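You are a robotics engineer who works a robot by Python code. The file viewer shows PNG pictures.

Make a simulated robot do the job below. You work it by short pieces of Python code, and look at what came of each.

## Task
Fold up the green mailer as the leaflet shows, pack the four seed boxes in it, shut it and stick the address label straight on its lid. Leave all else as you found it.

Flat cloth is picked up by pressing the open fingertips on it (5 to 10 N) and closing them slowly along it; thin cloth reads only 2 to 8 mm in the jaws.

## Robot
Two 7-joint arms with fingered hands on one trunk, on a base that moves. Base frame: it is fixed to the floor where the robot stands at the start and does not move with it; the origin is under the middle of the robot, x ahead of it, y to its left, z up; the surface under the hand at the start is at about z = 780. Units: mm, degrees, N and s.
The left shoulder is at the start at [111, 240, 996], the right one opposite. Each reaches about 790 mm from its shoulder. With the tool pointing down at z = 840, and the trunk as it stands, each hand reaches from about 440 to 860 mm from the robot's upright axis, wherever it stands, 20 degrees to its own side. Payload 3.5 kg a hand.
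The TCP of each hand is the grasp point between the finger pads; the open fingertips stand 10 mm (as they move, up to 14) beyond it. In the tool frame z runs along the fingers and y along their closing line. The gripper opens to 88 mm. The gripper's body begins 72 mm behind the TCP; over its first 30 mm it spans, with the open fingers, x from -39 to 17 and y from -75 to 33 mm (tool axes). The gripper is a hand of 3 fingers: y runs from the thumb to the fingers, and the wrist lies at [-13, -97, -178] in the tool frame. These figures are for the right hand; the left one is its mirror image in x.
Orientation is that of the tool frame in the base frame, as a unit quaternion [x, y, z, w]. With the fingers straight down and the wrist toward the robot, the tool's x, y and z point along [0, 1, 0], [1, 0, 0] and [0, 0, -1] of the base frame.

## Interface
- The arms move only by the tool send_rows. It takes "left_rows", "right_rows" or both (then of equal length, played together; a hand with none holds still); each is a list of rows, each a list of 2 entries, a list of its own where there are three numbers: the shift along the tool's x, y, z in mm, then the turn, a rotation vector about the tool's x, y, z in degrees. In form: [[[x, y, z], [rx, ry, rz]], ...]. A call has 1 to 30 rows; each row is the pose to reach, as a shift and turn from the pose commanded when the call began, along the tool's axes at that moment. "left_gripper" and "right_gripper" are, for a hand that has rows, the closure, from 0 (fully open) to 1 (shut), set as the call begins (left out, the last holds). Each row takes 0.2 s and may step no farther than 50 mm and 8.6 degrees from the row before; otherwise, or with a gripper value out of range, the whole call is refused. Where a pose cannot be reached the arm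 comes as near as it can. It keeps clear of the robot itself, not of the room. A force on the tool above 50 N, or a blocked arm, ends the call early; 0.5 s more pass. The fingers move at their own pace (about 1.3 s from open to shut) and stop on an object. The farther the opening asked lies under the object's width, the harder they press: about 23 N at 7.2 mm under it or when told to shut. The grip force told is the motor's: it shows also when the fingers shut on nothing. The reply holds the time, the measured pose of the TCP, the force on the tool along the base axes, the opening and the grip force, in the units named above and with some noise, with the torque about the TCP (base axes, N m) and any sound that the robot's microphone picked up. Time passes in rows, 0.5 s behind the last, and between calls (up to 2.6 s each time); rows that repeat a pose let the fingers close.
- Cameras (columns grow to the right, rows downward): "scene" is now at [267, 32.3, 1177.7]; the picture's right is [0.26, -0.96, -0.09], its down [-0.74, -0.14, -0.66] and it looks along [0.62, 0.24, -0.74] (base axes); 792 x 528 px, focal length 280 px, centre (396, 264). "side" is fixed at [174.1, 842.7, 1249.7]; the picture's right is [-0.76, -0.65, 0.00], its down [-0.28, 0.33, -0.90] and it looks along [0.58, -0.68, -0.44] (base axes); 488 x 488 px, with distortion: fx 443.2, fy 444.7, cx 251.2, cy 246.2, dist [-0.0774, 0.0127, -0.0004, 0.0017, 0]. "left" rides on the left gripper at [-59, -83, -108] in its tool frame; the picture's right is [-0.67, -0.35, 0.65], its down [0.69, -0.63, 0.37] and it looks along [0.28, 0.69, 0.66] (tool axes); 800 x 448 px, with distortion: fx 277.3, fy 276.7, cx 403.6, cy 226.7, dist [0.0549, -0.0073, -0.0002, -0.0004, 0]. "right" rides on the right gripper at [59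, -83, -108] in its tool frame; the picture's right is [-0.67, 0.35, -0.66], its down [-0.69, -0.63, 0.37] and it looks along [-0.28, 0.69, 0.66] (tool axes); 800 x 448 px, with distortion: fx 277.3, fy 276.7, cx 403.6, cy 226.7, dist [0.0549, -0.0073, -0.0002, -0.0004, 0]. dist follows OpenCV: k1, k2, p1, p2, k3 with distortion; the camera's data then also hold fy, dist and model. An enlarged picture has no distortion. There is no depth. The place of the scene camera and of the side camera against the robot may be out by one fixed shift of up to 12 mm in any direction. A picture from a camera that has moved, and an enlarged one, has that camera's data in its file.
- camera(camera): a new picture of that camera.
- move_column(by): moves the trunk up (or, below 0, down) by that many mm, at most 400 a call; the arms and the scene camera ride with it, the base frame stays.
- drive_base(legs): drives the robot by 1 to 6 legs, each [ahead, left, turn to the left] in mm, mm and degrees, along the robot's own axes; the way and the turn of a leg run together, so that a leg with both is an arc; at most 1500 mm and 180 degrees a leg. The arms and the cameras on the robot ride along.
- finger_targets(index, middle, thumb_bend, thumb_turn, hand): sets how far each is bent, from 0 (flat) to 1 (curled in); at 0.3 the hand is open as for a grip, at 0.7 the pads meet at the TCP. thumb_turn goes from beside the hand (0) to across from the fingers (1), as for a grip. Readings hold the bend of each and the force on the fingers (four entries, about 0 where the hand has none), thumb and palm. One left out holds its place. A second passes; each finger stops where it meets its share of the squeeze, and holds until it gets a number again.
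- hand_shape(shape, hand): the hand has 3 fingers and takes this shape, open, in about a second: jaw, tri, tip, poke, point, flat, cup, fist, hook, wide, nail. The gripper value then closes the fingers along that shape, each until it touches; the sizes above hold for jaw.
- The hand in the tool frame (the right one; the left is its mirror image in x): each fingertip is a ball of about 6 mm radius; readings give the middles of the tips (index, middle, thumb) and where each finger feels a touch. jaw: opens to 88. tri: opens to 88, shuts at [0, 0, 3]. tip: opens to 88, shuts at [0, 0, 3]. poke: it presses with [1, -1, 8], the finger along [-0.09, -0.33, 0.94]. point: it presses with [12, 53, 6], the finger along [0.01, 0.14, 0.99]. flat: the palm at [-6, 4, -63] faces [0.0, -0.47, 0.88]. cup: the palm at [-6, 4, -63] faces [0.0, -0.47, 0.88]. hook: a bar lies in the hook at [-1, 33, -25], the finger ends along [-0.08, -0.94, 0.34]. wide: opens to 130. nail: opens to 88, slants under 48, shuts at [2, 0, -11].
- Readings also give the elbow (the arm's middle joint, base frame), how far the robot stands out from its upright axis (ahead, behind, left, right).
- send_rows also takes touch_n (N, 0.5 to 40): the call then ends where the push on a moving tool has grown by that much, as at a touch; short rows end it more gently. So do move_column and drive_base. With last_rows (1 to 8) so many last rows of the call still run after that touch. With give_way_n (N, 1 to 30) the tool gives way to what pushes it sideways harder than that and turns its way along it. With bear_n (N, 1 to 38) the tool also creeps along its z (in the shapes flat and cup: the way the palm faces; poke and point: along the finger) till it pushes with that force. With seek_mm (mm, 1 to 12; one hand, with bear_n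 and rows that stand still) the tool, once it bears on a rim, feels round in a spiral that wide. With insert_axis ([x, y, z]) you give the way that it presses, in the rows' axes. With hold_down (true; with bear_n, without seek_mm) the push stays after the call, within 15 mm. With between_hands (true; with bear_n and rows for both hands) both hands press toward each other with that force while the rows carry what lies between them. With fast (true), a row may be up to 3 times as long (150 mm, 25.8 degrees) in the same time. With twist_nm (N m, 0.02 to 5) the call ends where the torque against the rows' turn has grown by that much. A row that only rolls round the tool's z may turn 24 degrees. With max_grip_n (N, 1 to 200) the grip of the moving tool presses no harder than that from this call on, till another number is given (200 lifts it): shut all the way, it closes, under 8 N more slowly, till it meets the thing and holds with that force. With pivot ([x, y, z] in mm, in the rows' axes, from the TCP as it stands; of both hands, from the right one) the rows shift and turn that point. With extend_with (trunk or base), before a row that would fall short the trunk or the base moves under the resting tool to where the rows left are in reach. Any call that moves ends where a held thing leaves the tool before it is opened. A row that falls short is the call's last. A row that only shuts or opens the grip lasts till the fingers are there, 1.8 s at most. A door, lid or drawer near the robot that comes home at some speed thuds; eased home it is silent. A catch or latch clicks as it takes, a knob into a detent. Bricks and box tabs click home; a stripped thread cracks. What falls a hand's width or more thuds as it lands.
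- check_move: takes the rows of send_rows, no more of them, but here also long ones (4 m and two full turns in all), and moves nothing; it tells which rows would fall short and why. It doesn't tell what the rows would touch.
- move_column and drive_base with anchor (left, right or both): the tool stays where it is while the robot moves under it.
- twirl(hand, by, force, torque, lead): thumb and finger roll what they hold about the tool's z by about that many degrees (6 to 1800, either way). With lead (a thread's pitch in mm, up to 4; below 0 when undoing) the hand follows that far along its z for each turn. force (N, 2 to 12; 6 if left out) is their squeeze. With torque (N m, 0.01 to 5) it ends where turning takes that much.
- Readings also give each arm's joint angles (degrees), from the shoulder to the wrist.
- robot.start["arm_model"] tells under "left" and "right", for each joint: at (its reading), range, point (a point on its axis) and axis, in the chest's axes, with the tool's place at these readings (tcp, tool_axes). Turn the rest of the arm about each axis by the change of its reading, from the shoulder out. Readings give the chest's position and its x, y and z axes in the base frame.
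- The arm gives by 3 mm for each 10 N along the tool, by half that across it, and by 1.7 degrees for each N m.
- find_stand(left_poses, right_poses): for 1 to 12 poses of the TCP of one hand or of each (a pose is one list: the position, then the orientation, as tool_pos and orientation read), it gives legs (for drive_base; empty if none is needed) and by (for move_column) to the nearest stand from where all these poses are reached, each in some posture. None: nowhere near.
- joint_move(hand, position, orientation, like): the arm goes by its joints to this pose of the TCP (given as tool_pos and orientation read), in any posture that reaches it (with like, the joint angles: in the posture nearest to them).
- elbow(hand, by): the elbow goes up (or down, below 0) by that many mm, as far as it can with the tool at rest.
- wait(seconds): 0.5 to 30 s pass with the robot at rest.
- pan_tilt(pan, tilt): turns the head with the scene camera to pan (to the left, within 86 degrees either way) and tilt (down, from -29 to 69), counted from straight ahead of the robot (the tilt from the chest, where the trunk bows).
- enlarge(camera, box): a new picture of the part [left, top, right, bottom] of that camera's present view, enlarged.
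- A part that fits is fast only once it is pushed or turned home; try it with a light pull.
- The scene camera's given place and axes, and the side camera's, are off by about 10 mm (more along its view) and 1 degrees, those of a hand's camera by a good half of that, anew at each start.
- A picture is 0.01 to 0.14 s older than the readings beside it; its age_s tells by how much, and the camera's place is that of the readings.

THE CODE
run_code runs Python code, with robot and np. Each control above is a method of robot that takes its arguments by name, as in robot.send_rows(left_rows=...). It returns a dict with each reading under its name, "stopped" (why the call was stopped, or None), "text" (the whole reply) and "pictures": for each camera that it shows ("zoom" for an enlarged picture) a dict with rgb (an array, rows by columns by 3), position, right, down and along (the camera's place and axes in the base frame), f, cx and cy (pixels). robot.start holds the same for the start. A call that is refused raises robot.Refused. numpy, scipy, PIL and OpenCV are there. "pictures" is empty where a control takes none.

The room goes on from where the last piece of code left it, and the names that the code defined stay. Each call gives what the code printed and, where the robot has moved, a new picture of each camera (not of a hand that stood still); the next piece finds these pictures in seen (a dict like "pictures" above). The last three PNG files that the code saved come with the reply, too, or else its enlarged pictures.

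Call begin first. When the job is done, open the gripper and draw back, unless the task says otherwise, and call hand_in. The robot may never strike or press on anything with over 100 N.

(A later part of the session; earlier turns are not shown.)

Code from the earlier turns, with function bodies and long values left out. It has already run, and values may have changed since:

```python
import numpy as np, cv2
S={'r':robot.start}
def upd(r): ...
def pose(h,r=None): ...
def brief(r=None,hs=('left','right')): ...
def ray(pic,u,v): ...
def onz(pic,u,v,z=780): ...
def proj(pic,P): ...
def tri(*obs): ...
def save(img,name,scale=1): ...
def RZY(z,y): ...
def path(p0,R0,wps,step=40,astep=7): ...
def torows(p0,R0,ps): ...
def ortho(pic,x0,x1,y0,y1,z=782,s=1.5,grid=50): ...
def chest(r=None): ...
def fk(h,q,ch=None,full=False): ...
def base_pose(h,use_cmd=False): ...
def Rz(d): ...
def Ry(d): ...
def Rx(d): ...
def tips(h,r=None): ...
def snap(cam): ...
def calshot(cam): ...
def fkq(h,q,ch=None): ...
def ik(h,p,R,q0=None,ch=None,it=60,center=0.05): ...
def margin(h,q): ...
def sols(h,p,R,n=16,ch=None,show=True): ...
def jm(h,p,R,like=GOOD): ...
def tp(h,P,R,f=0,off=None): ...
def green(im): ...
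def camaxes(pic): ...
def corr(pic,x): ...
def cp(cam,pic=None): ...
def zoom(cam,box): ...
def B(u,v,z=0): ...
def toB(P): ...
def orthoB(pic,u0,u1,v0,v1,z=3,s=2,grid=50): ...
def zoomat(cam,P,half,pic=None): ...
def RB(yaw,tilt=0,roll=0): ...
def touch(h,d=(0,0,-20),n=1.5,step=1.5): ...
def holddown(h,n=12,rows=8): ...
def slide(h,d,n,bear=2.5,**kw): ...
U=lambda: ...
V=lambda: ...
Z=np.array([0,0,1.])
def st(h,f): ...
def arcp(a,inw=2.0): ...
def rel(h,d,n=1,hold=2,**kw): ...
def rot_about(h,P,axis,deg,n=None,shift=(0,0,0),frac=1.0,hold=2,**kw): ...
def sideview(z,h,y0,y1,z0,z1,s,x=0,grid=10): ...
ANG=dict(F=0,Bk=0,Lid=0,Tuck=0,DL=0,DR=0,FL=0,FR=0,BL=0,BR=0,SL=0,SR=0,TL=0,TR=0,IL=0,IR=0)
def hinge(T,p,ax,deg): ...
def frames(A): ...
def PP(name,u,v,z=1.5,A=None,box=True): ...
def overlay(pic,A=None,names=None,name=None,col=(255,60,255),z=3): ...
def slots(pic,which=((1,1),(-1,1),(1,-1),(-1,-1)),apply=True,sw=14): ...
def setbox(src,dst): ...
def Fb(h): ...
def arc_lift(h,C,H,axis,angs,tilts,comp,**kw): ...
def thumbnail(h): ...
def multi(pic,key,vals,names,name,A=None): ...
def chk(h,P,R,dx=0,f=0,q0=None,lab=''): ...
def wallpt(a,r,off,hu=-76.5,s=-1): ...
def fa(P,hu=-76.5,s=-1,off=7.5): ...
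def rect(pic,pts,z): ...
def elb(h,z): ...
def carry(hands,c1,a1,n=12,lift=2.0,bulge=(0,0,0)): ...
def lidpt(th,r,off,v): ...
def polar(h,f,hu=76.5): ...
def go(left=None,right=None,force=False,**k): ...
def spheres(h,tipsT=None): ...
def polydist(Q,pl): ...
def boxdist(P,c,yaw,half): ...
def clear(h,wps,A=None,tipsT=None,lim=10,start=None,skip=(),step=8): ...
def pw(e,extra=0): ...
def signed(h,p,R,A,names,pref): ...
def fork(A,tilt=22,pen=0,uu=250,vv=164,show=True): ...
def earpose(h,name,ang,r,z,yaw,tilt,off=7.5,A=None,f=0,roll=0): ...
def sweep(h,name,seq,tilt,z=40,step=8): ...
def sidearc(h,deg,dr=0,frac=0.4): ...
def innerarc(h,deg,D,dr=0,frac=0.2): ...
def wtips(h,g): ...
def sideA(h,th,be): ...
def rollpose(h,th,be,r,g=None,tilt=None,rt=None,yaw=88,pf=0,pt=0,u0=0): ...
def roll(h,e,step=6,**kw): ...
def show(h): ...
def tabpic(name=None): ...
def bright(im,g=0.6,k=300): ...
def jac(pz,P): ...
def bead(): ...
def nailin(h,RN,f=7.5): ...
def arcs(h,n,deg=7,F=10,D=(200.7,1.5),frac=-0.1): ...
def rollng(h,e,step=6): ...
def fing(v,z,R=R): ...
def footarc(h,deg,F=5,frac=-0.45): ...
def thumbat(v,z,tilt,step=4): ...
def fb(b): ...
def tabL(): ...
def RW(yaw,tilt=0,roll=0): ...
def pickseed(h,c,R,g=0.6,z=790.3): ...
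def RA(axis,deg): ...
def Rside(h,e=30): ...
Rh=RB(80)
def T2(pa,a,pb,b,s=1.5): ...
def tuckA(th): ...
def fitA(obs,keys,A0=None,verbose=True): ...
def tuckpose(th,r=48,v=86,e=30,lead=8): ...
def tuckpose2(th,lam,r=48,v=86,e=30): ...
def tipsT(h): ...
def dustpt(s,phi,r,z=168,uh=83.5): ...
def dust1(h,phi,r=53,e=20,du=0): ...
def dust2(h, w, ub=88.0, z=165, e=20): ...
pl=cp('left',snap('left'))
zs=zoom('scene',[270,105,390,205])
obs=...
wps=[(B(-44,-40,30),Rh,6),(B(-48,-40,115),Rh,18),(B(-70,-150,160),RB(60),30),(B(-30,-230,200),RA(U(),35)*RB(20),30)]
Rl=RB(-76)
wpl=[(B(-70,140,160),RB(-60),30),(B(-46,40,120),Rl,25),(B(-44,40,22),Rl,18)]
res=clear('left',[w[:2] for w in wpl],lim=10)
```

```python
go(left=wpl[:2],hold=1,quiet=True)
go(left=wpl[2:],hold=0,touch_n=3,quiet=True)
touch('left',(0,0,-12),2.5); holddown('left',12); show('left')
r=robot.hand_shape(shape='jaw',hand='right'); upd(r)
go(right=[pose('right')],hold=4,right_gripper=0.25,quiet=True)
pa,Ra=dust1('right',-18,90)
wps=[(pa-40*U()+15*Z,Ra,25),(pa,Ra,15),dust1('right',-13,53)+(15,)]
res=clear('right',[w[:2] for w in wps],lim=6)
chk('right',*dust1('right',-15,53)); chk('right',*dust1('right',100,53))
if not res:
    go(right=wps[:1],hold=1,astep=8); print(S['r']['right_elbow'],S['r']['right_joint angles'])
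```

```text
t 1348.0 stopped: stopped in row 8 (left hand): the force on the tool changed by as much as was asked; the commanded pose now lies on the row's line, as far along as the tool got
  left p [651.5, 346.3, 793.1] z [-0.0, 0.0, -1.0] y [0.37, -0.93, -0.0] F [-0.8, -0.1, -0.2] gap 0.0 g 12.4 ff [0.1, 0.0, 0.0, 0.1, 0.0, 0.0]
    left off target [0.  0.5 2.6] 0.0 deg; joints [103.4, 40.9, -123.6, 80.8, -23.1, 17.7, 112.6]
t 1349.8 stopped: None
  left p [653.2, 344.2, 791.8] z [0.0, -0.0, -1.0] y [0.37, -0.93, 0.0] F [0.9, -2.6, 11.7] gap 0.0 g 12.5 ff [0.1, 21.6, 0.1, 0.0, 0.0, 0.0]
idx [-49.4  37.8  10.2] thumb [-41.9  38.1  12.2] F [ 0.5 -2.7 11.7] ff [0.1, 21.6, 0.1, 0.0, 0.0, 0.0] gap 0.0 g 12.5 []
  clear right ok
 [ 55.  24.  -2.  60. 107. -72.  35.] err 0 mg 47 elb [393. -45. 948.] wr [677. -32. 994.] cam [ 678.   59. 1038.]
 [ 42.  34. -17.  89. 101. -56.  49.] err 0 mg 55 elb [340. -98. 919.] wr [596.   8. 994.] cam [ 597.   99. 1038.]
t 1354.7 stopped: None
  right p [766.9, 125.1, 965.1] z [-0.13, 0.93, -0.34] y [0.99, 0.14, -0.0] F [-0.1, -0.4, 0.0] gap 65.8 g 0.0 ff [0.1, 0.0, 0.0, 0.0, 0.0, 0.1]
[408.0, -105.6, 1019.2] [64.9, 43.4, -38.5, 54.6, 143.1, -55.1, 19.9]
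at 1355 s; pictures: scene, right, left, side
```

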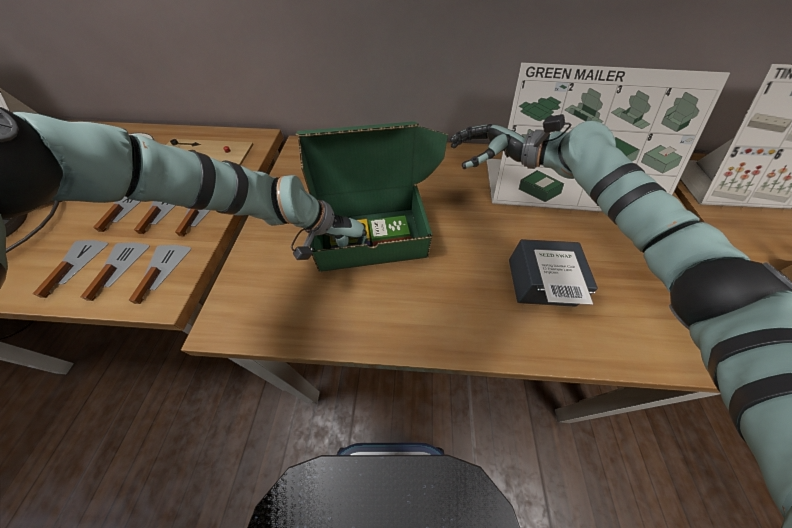

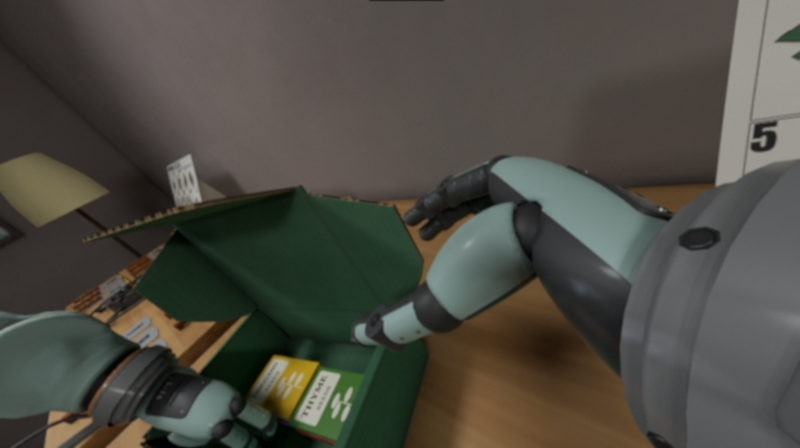

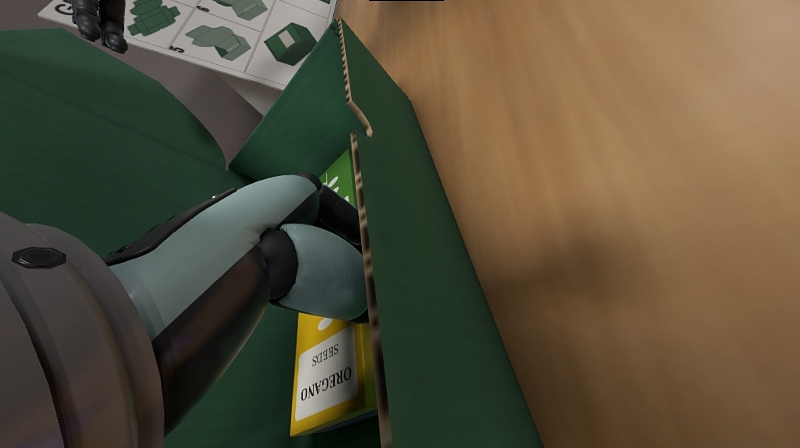

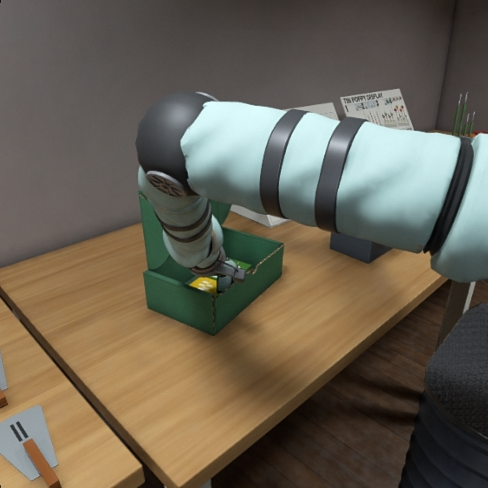

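```python
go(right=wps[1:],hold=1,touch_n=3); show('right'); print(S['r']['right_elbow'])
if not S['r']['stopped']:
    for phs in ((0,12,24,36),(48,60,72),(84,96)):
        go(right=[dust1('right',p_,du=-2-8*np.sin(np.radians(min(p_*2,180)))) for p_ in phs],hold=2,step=7,quiet=True)
        show('right'); print(S['r']['right_elbow'])
        if np.linalg.norm(S['r']['right_wrist_force'])>6 or S['r']['right_elbow'][2]<950: break
zs=zoom('scene',[275,95,485,235]); overlay(zs,A=dict(ANG,DR=96),name='b.png')
```

```text
t 1358.3 stopped: None
  right p [784.9, 160.4, 949.0] z [-0.13, 0.93, -0.35] y [0.99, 0.14, 0.01] F [0.1, 0.2, -0.8] gap 65.8 g 0.1 ff [0.1, 0.0, 0.0, 0.0, 0.0, 0.0]
idx [ 101.7 -157.5  174.6] thumb [  22.1 -159.9  169. ] F [ 0.1  0.2 -0.8] ff [0.1, 0.0, 0.0, 0.0, 0.0, 0.0] gap 65.8 g 0.1 []
[422.1, -60.3, 1009.7]
idx [  49.9 -155.3  173.4] thumb [ -29.7 -157.2  168.4] F [ 2.2 -1.2 -0.5] ff [0.9, 1.7, 0.1, 0.0, 0.1, 0.0] gap 65.2 g 0.0 []
[389.5, -117.1, 988.7]
idx [  28.6 -134.1  176.2] thumb [ -51.  -136.1  171.3] F [ 2.4 -2.6 -1.1] ff [2.9, 0.1, 0.0, 0.1, 0.0, 0.1] gap 65.1 g 0.1 []
[376.0, -130.5, 988.3]
idx [  24.8 -107.3  173.9] thumb [ -51.3 -110.3  170.2] F [-0.6 -1.7 -0.2] ff [1.8, 0.0, 0.0, 0.1, 0.0, 0.0] gap 65.9 g 0.1 []
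[379.0, -121.5, 985.9]
at 1364 s; pictures: scene, right, side, b.png
```

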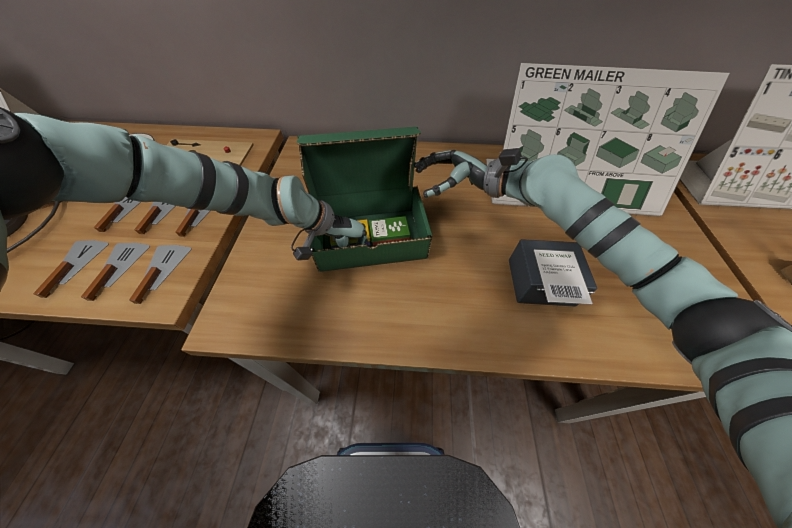

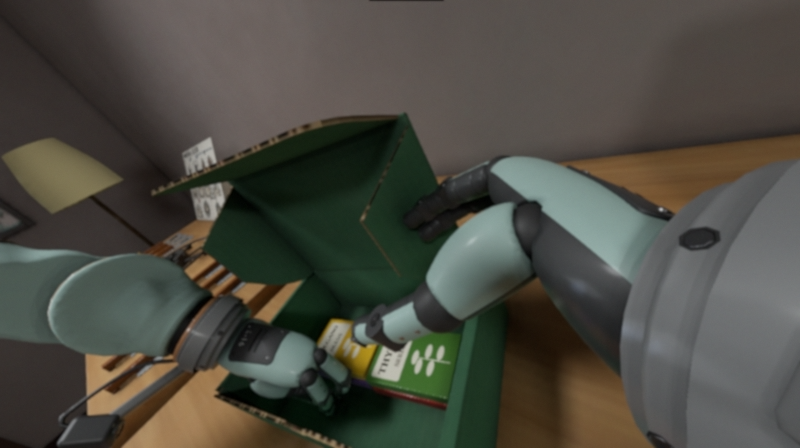

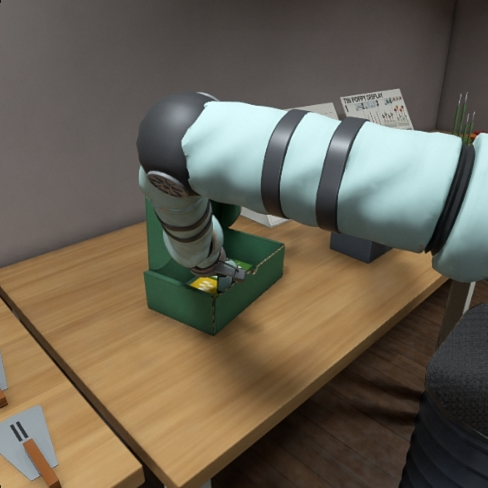

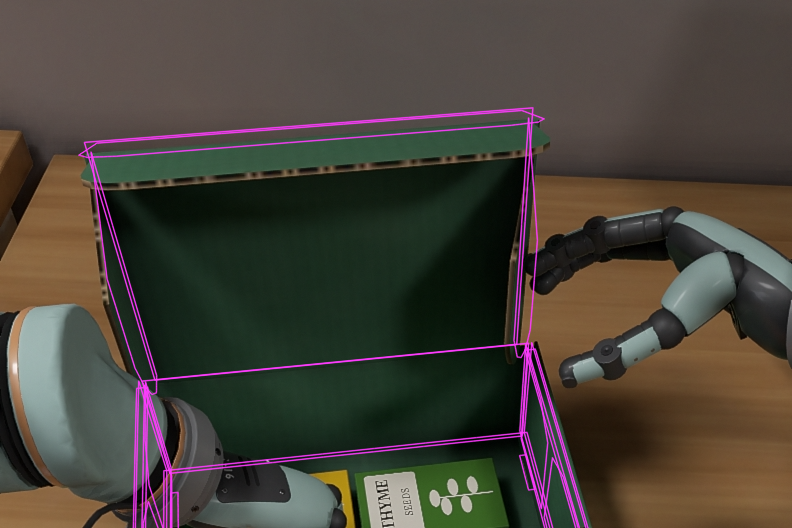

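```python
p,R=pose('right')
go(right=[(p-15*V()+8*U(),R,6),(p-50*V()+15*U(),R,8),(p-85*V()+25*U(),R,15)],hold=0,quiet=True)
go(right=[pose('right')],hold=4,right_gripper=0.58,quiet=True); print(tipsT('right'))
go(right=[dust2('right',-60,90)+(15,),dust2('right',-5,90)+(7,),dust2('right',8,87)+(5,),dust2('right',26,86)+(4,)],hold=3,quiet=True)
show('right'); print(S['r']['right_elbow'])
zs=zoom('scene',[275,95,485,235]); overlay(zs,A=dict(ANG,DR=130),name='a.png')
go(right=[dust2('right',8,88)+(5,),dust2('right',-15,90)+(7,),dust2('right',-70,80)+(15,)],hold=3,quiet=True)
pr=cp('right',snap('right'))
zs=zoom('scene',[360,105,480,205]); overlay(zs,A=dict(ANG,DR=94),name='b.png'); save(bright(zs['rgb']),'c.png',1.5)
```

```text
[[  4.6  24.    3.5]
 [ -9.   24.1   2.8]
 [ -0.2 -25.    2.7]]
idx [ 84.3 -80.5 170.5] thumb [ 37.6 -83.9 165.2] F [-1.6 -1.2 -0.1] ff [1.5, 0.4, 0.1, 0.0, 2.4, 0.0] gap 36.4 g 4.2 []
[427.6, -38.1, 1001.2]
at 1375 s; pictures: scene, right, side, a.png, b.png, c.png
```

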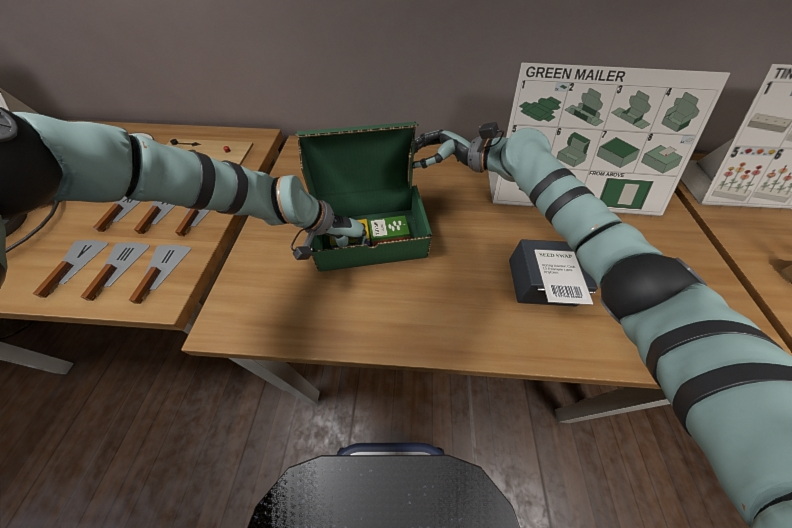

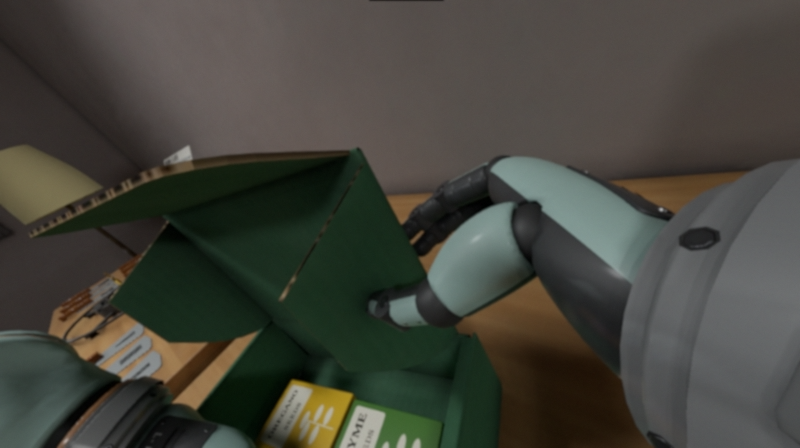

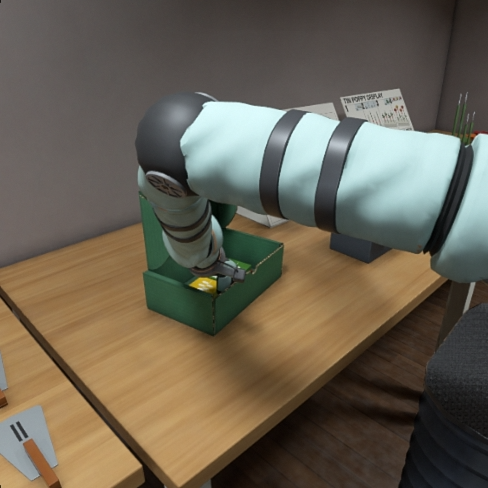

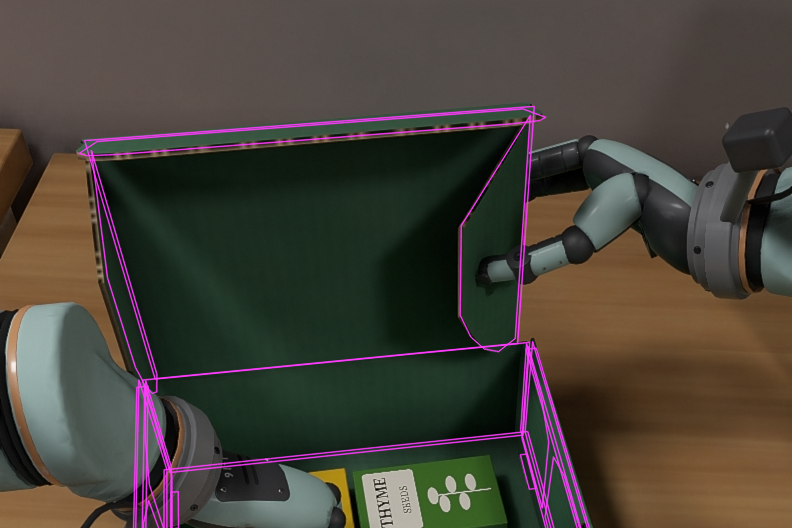

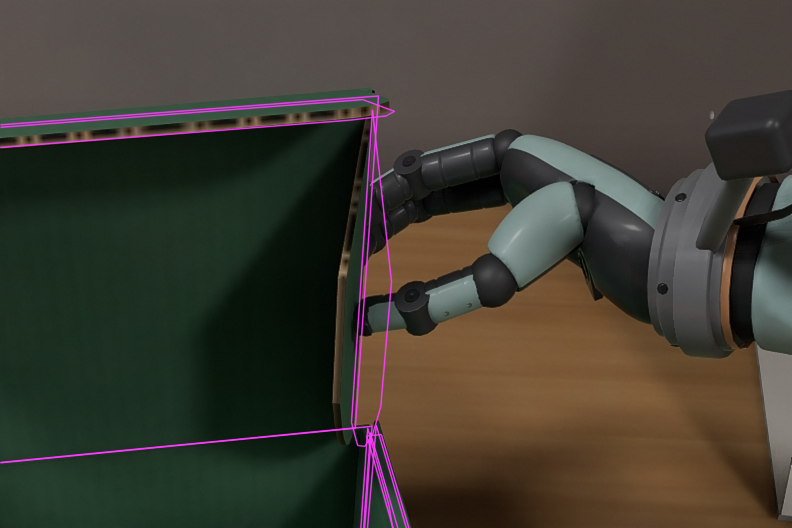

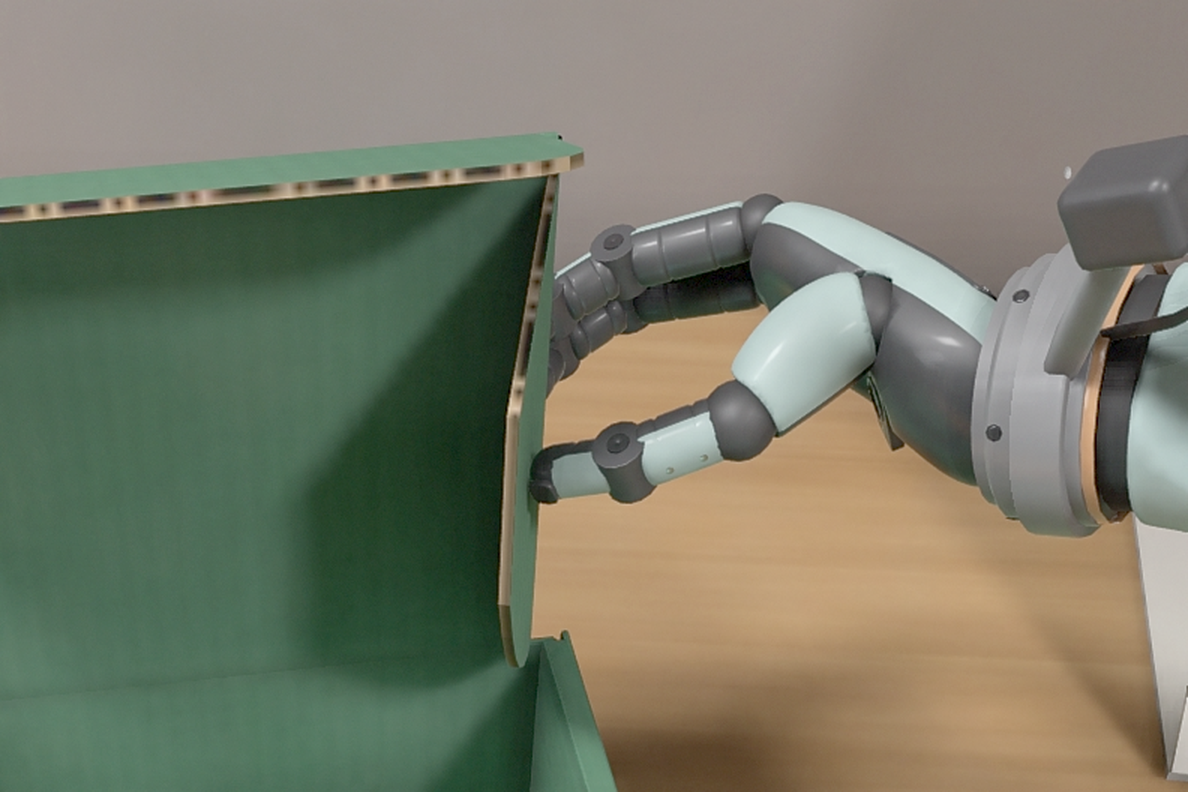

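```python
print(S['r']['stopped'])
go(right=[dust2('right',-15,90)+(7,),dust2('right',-70,80)+(15,)],hold=3)
pr=cp('right',snap('right'))
zs=zoom('scene',[360,105,480,205]); overlay(zs,A=dict(ANG,DR=94),name='b.png'); save(bright(zs['rgb']),'c.png',1.5)
```

```text
stopped in row 6 (right hand): the held thing left the tool; the commanded pose is now the measured one
t 1377.6 stopped: None
  right p [781.7, 141.5, 945.8] z [-0.13, 0.93, -0.34] y [0.99, 0.13, -0.0] F [-1.1, -0.5, 0.4] gap 38.2 g 0.0 ff [0.0, 0.0, 0.0, 0.1, 0.0, 0.1]
at 1378 s; pictures: scene, right, side, b.png, c.png
```

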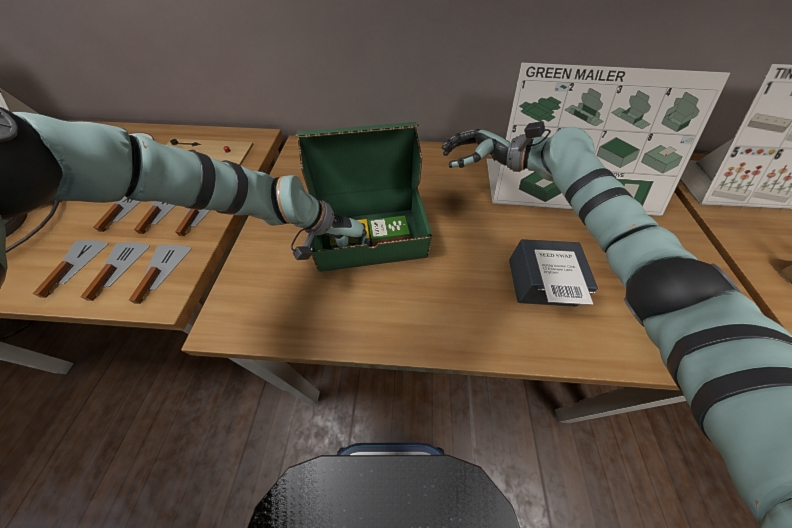

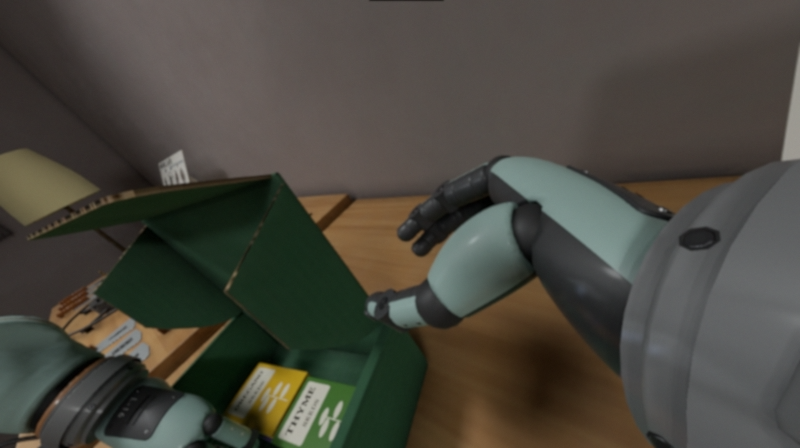

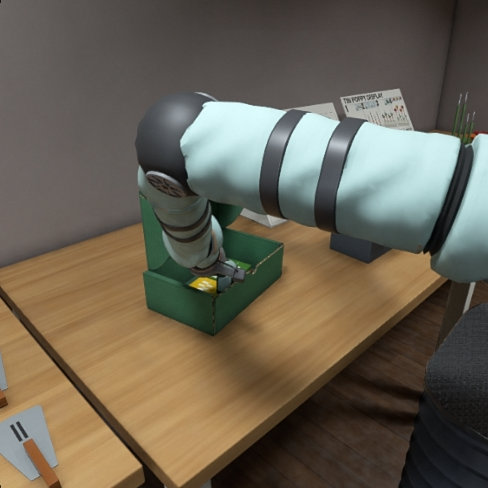

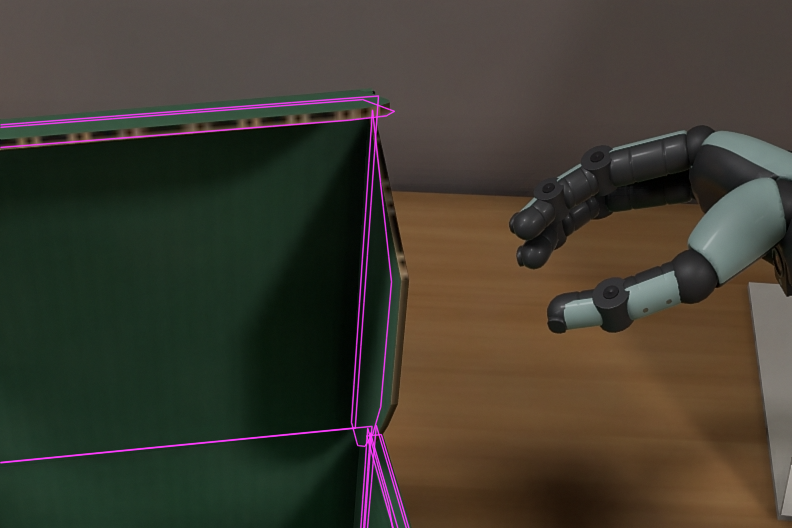

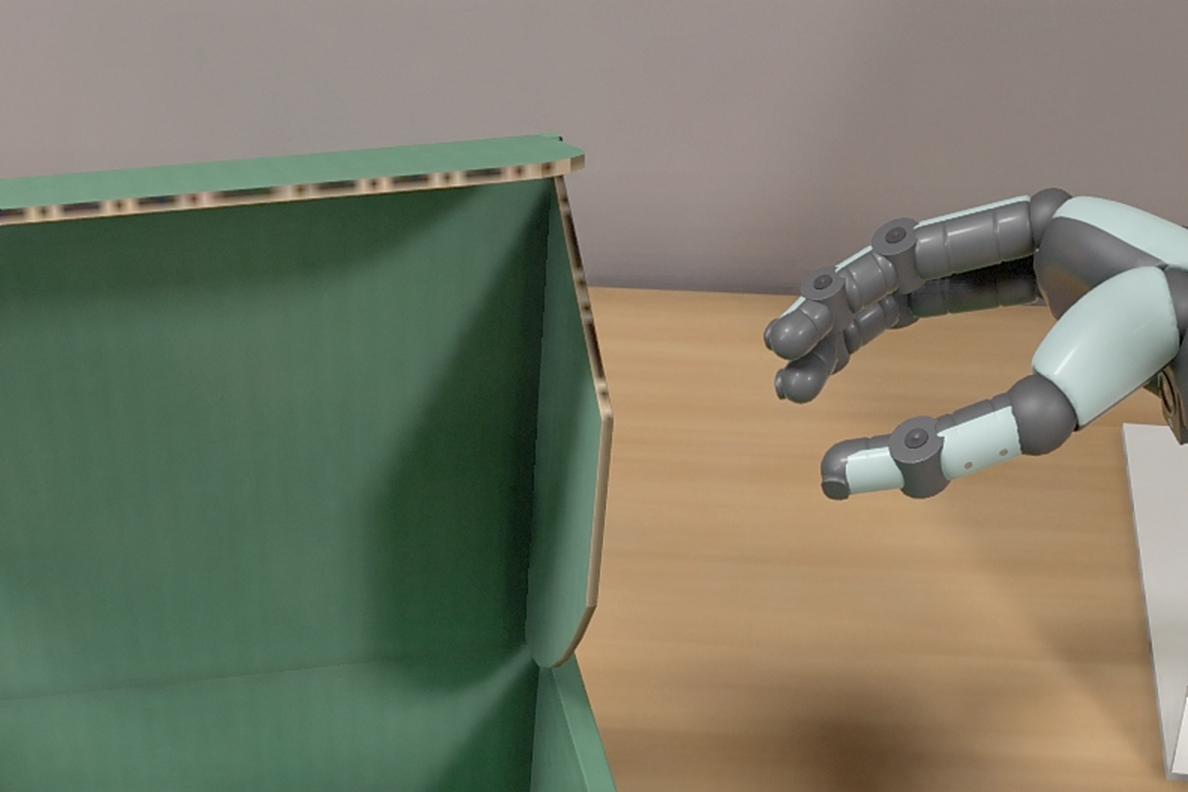

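```python
go(right=[dust2('right',-5,90)+(10,),dust2('right',8,87)+(5,),dust2('right',31,85.5)+(4,)],hold=3,quiet=True)
show('right')
for k in range(3):
    go(right=[dust2('right',-15,90)+(7,),dust2('right',-70,80)+(15,)],hold=2,quiet=True)
    if not S['r']['stopped']: break
pr=cp('right',snap('right'))
zs=zoom('scene',[360,105,480,205]); overlay(zs,A=dict(ANG,DR=94),name='b.png'); save(bright(zs['rgb']),'c.png',1.5)
```

```text
idx [ 86.1 -75.9 170. ] thumb [ 35.9 -78.9 165.3] F [ 0.1 -1.6  0.3] ff [0.1, 0.0, 0.1, 0.0, 1.7, 0.1] gap 38.9 g 0.1 []
at 1385 s; pictures: scene, side, b.png, c.png
```

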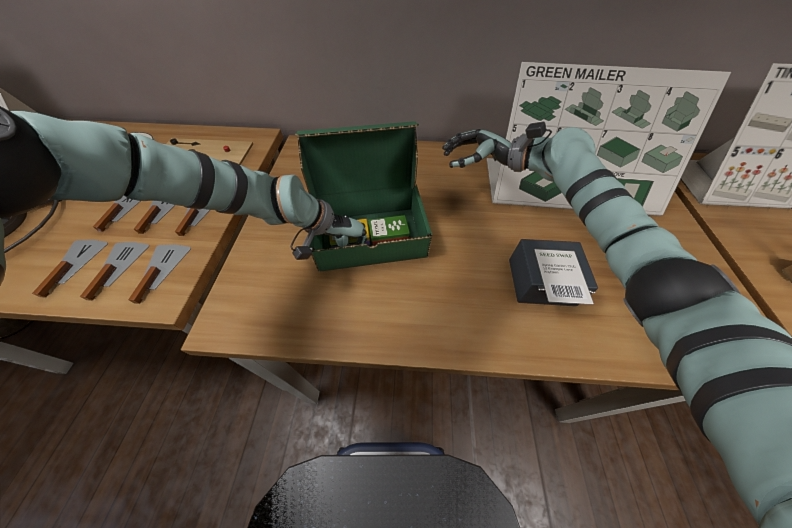

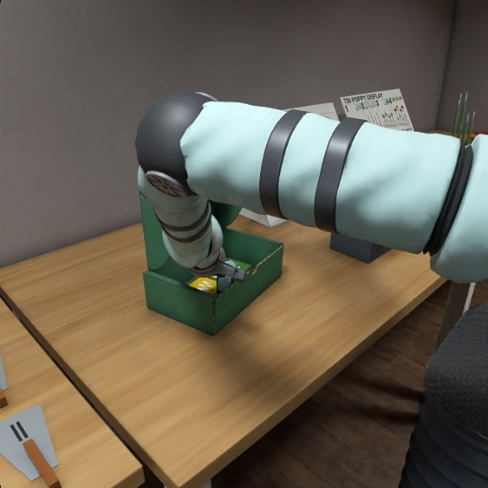

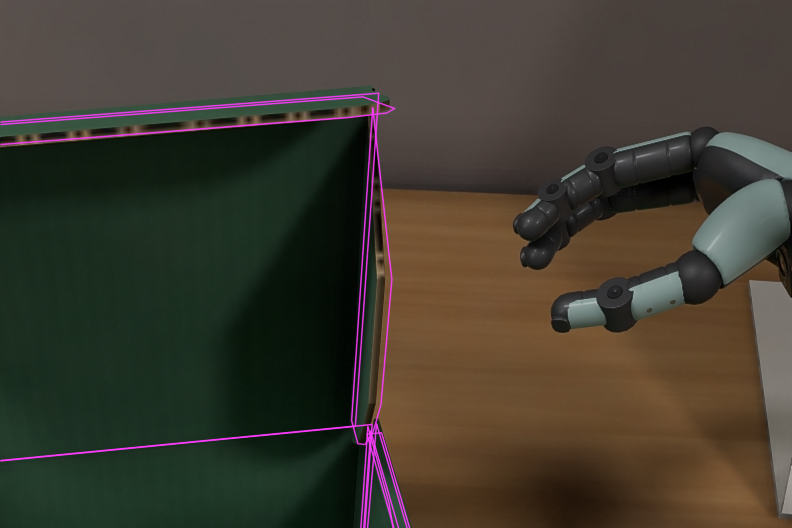

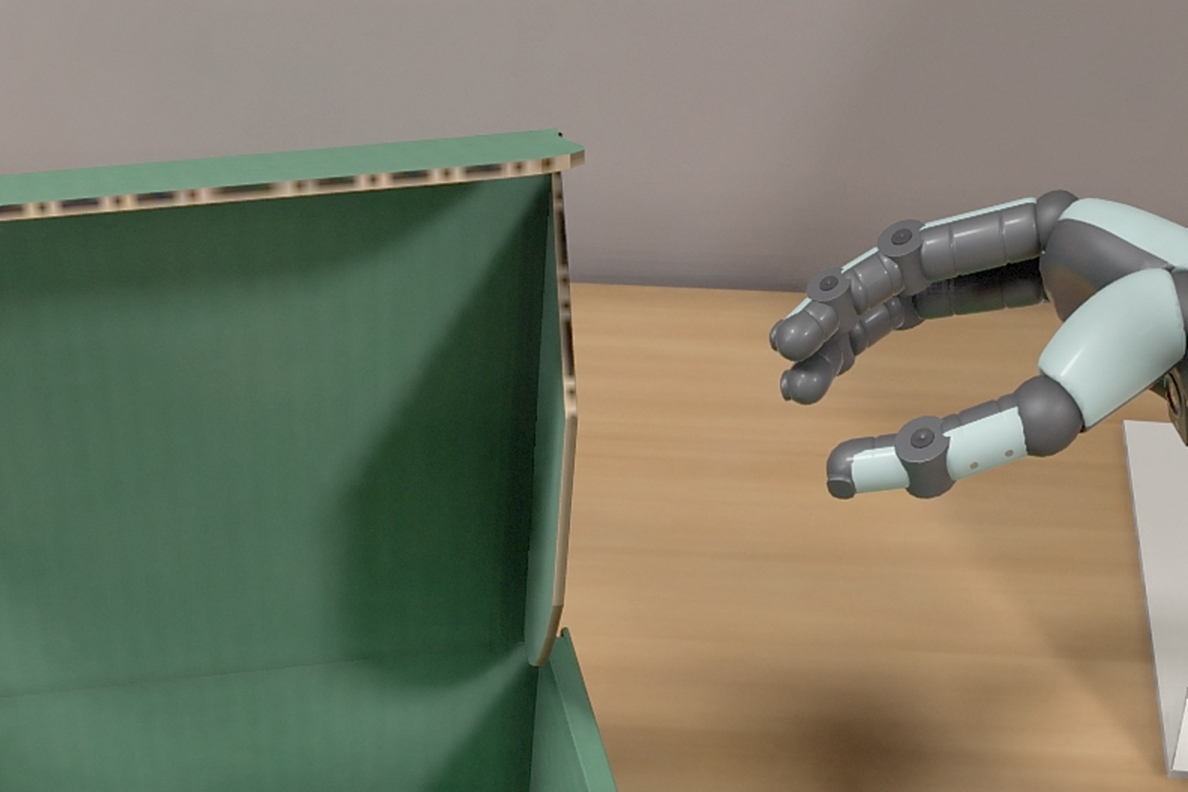

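```python
ANG.update(DR=97,Lid=1.5)
wps=[(B(-44,40,30),Rl,6),(B(-48,40,120),Rl,18),(B(-75,140,160),RB(-65),30),(B(-20,215,170),RB(-85,15),30)]
res=clear('left',[w[:2] for w in wps],lim=4,skip=('floor','table'))
if not res:
    go(left=wps,hold=1,astep=8)
    r=robot.hand_shape(shape='point',hand='left'); upd(r); print(tipsT('left'),S['r']['left_elbow'],S['r']['left_joint angles'])
    Rp=RB(-90,18)
    chk('left',B(5,119,88),Rp)
    zs=zoom('scene',[270,115,460,285]); overlay(zs,name='a.png')
    pl=cp('left',snap('left'))
    save(orthoB(pl,-100,100,60,160,z=81.5,s=4,grid=20),'b.png')
```

```text
clear left ok
t 1389.2 stopped: None
  left p [652.4, 520.9, 942.9] z [0.05, -0.25, -0.97] y [0.22, -0.94, 0.26] F [0.0, -0.6, 0.3] gap 0.0 g 12.0 ff [0.0, 0.0, 0.0, 0.1, 0.0, 0.0]
    left off target [ 0.1 -2.4 -6.1] 0.3 deg; joints [104.2, 74.6, -113.6, 81.7, -22.2, 57.4, 72.0]
[[-10.8  54.4  -1.5]
 [  7.6  -6.3 -44.9]
 [-16.2  28.  -22.2]] [373.6, 726.9, 1206.0] [104.2, 74.6, -113.6, 81.7, -22.2, 57.4, 72.0]
 [  55.   34.   -8.   55.  121. -104.  -43.] err 0 mg 43 elb [400. 631. 966.] wr [686. 631. 988.] cam [620. 587. 926.]
at 1391 s; pictures: scene, left, side, a.png, b.png
```

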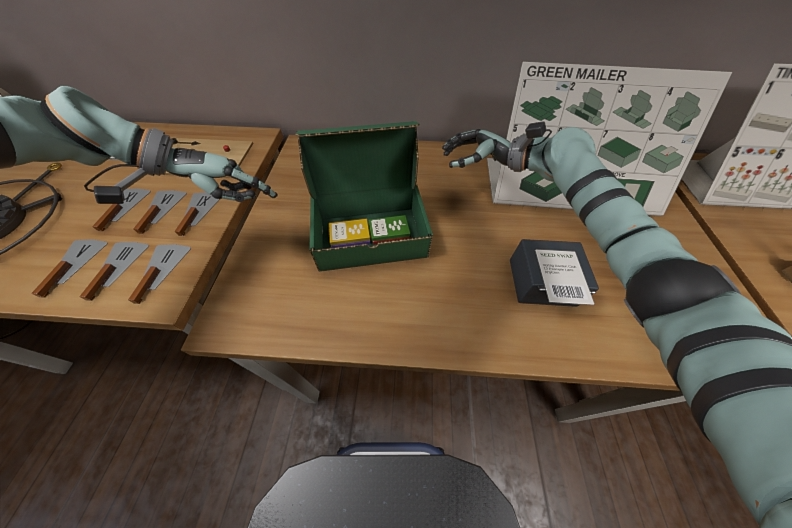

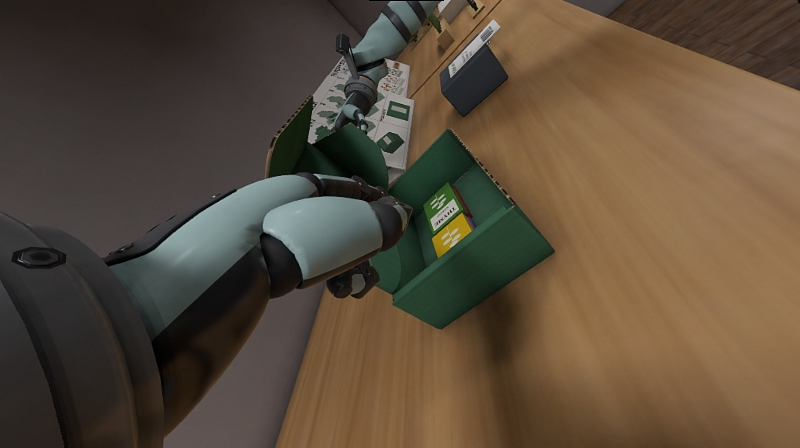

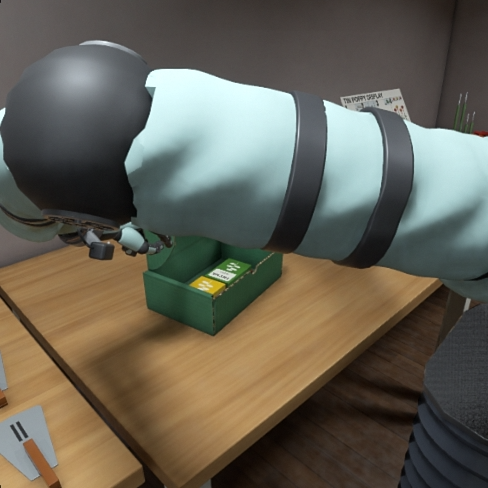

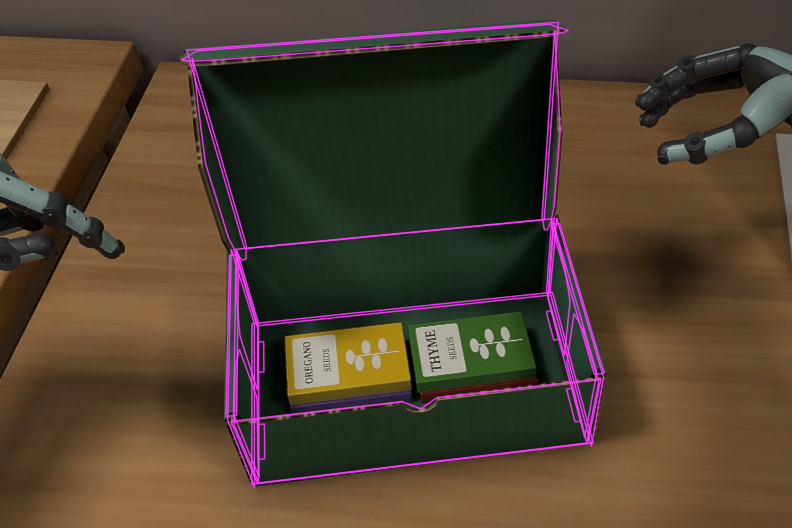

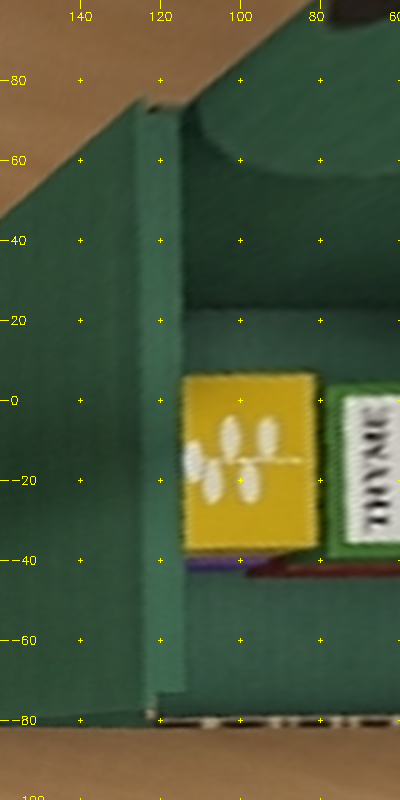

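```python
Rp=RB(-88,18)
wps=[tp('left',B(-12,130,125),Rp,0)+(20,),tp('left',B(-12,119.5,96),Rp,0)+(10,)]
res=clear('left',[w[:2] for w in wps],lim=6)
go(left=wps,hold=3,quiet=True); show('left')
# right hand: shut, pointing down, behind the lid top
Rr=RB(80)
go(right=[(B(60,-200,215),RA(U(),35)*RB(30),25)],hold=3,right_gripper=1.0,max_grip_n=12,quiet=True)
def lidpose(al,s=132,v=20,off=7.5,hu=78):
    a=np.radians(al)
    return tp('right',B(hu-s*np.sin(a)+off*np.cos(a),v,78+s*np.cos(a)+off*np.sin(a)),Rr,0)
for al in (-8,40,80): chk('right',*lidpose(al),f=None) if False else chk('right',lidpose(al)[0]+Rr.apply(tipsT('right')[0]),Rr)
wpr=[(B(100,-160,275),RB(65),30),tp('right',B(108,20,270),Rr,0)+(30,),lidpose(-8)+(15,)]
res=clear('right',[w[:2] for w in wpr],lim=8)
for al in (10,40,80): print(al,clear('right',[lidpose(al)],A=dict(ANG,Lid=al+2),start=lidpose(al-0.3),lim=5))
```

```text
clear left ok
idx [-14.4 121.5  95.5] thumb [-19.2 152.8 108.1] F [-0.2 -0.4  0.2] ff [0.1, 0.1, 0.0, 0.0, 0.0, 0.1] gap 0.0 g 0.0 []
 [ 95.   8. -25.  27.  97. -97. -29.] err 93 mg 25 elb [ 460.  112. 1111.] wr [ 721.  226. 1150.] cam [ 746.  264. 1098.]
 [ 92.   9. -29.  33. 106. -99. -25.] err 0 mg 31 elb [ 461.  104. 1097.] wr [ 713.  233. 1144.] cam [ 642.  249. 1075.]
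 [ 77.  17. -42.  61. 106. -89. -17.] err 0 mg 40 elb [ 450.   40. 1024.] wr [ 664.  226. 1069.] cam [593. 243. 999.]
  clear right ok
  clear right {'Lid': (-1.1, 'idx3', '1/1'), 'Tuck': (1.1, 'th2', '1/1')}
10 {'Lid': (-1.1, 'idx3', '1/1'), 'Tuck': (1.1, 'th2', '1/1')}
  clear right {'Lid': (-0.9, 'idx3', '1/1')}
40 {'Lid': (-0.9, 'idx3', '1/1')}
  clear right {'Lid': (-0.2, 'idx3', '1/1')}
80 {'Lid': (-0.2, 'idx3', '1/1')}
at 1396 s; pictures: scene, right, left, side
```

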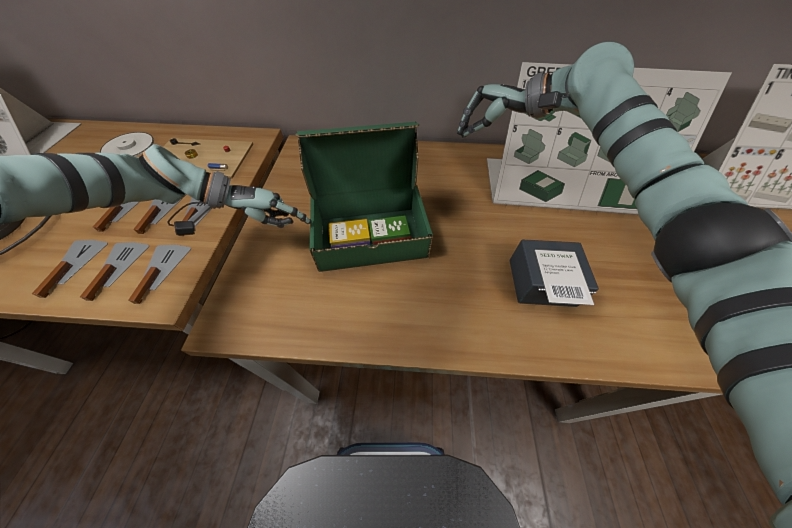

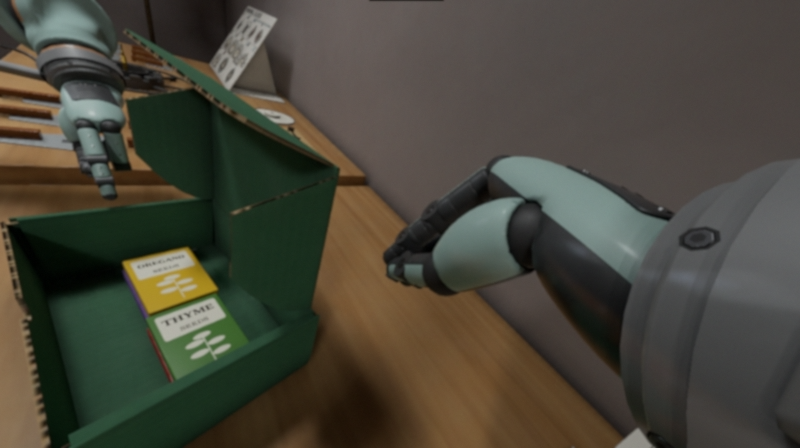

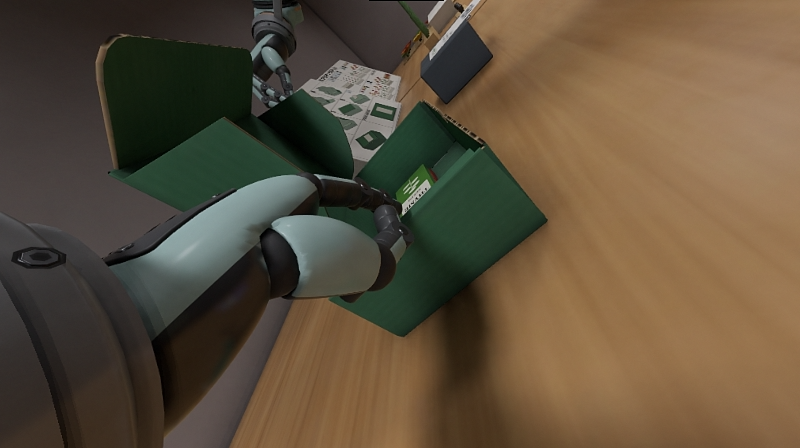

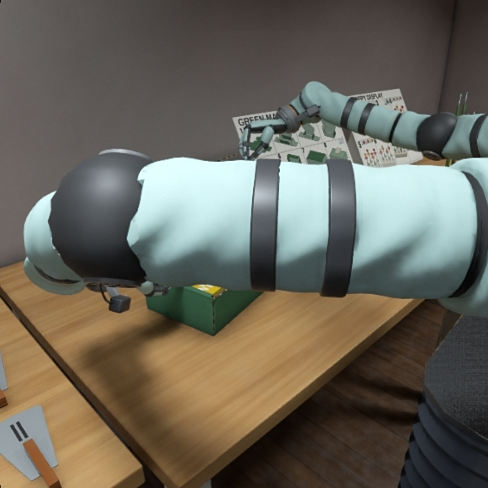

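```python
go(left=[tp('left',B(-12,135,125),Rp,0)+(15,)],hold=0,quiet=True)
r=robot.drive_base(legs=[[115,20,0]],anchor='both'); upd(r); print(r['stopped'],r['robot x, y, heading'],r['chest position'],r['left_joint angles'],r['right_joint angles'],r['right_elbow'])
for Rr in (RB(80),RB(65)):
    for al in (-8,40,80): chk('right',lidpose(al)[0]+Rr.apply(tipsT('right')[0]),Rr)
    chk('right',B(108,20,270),Rr)
```

```text
None [198.8, 297.6, -0.5] [223.0, 295.9, 1122.6] [94.6, 82.0, -109.5, 105.3, -17.9, 38.5, 69.7] [56.6, 58.2, -29.2, 89.2, 121.5, -62.7, 14.4] [470.9, -152.9, 1039.5]
 [  91.   12.  -30.   40.  109. -102.  -19.] err 0 mg 35 elb [ 575.  108. 1099.] wr [ 817.  247. 1168.] cam [ 746.  264. 1098.]
 [ 79.  30. -46.  86. 113. -90.   3.] err 0 mg 51 elb [ 566.    2. 1057.] wr [ 713.  233. 1144.] cam [ 642.  249. 1075.]
 [ 70.  33. -53.  99. 103. -80.   4.] err 0 mg 45 elb [ 544.  -29. 1015.] wr [ 664.  226. 1069.] cam [593. 243. 999.]
 [ 101.   10.  -23.   30.  109. -109.  -18.] err 0 mg 28 elb [ 573.  129. 1148.] wr [ 821.  248. 1230.] cam [ 750.  264. 1161.]
 [ 88.  18. -38.  55. 104. -92.  -0.] err 0 mg 41 elb [ 577.   73. 1086.] wr [ 791.  247. 1168.] cam [ 726.  281. 1098.]
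 [ 79.  33. -49.  93. 103. -85.  21.] err 0 mg 51 elb [ 564.  -13. 1061.] wr [ 687.  233. 1144.] cam [ 622.  267. 1075.]
 [ 69.  35. -54. 105.  90. -78.  25.] err 0 mg 39 elb [ 540.  -39. 1013.] wr [ 638.  226. 1069.] cam [573. 260. 999.]
 [ 95.  17. -34.  49. 107. -99.   2.] err 0 mg 40 elb [ 580.   89. 1125.] wr [ 795.  248. 1230.] cam [ 730.  282. 1161.]
at 1400 s; pictures: scene, right, left, side
```

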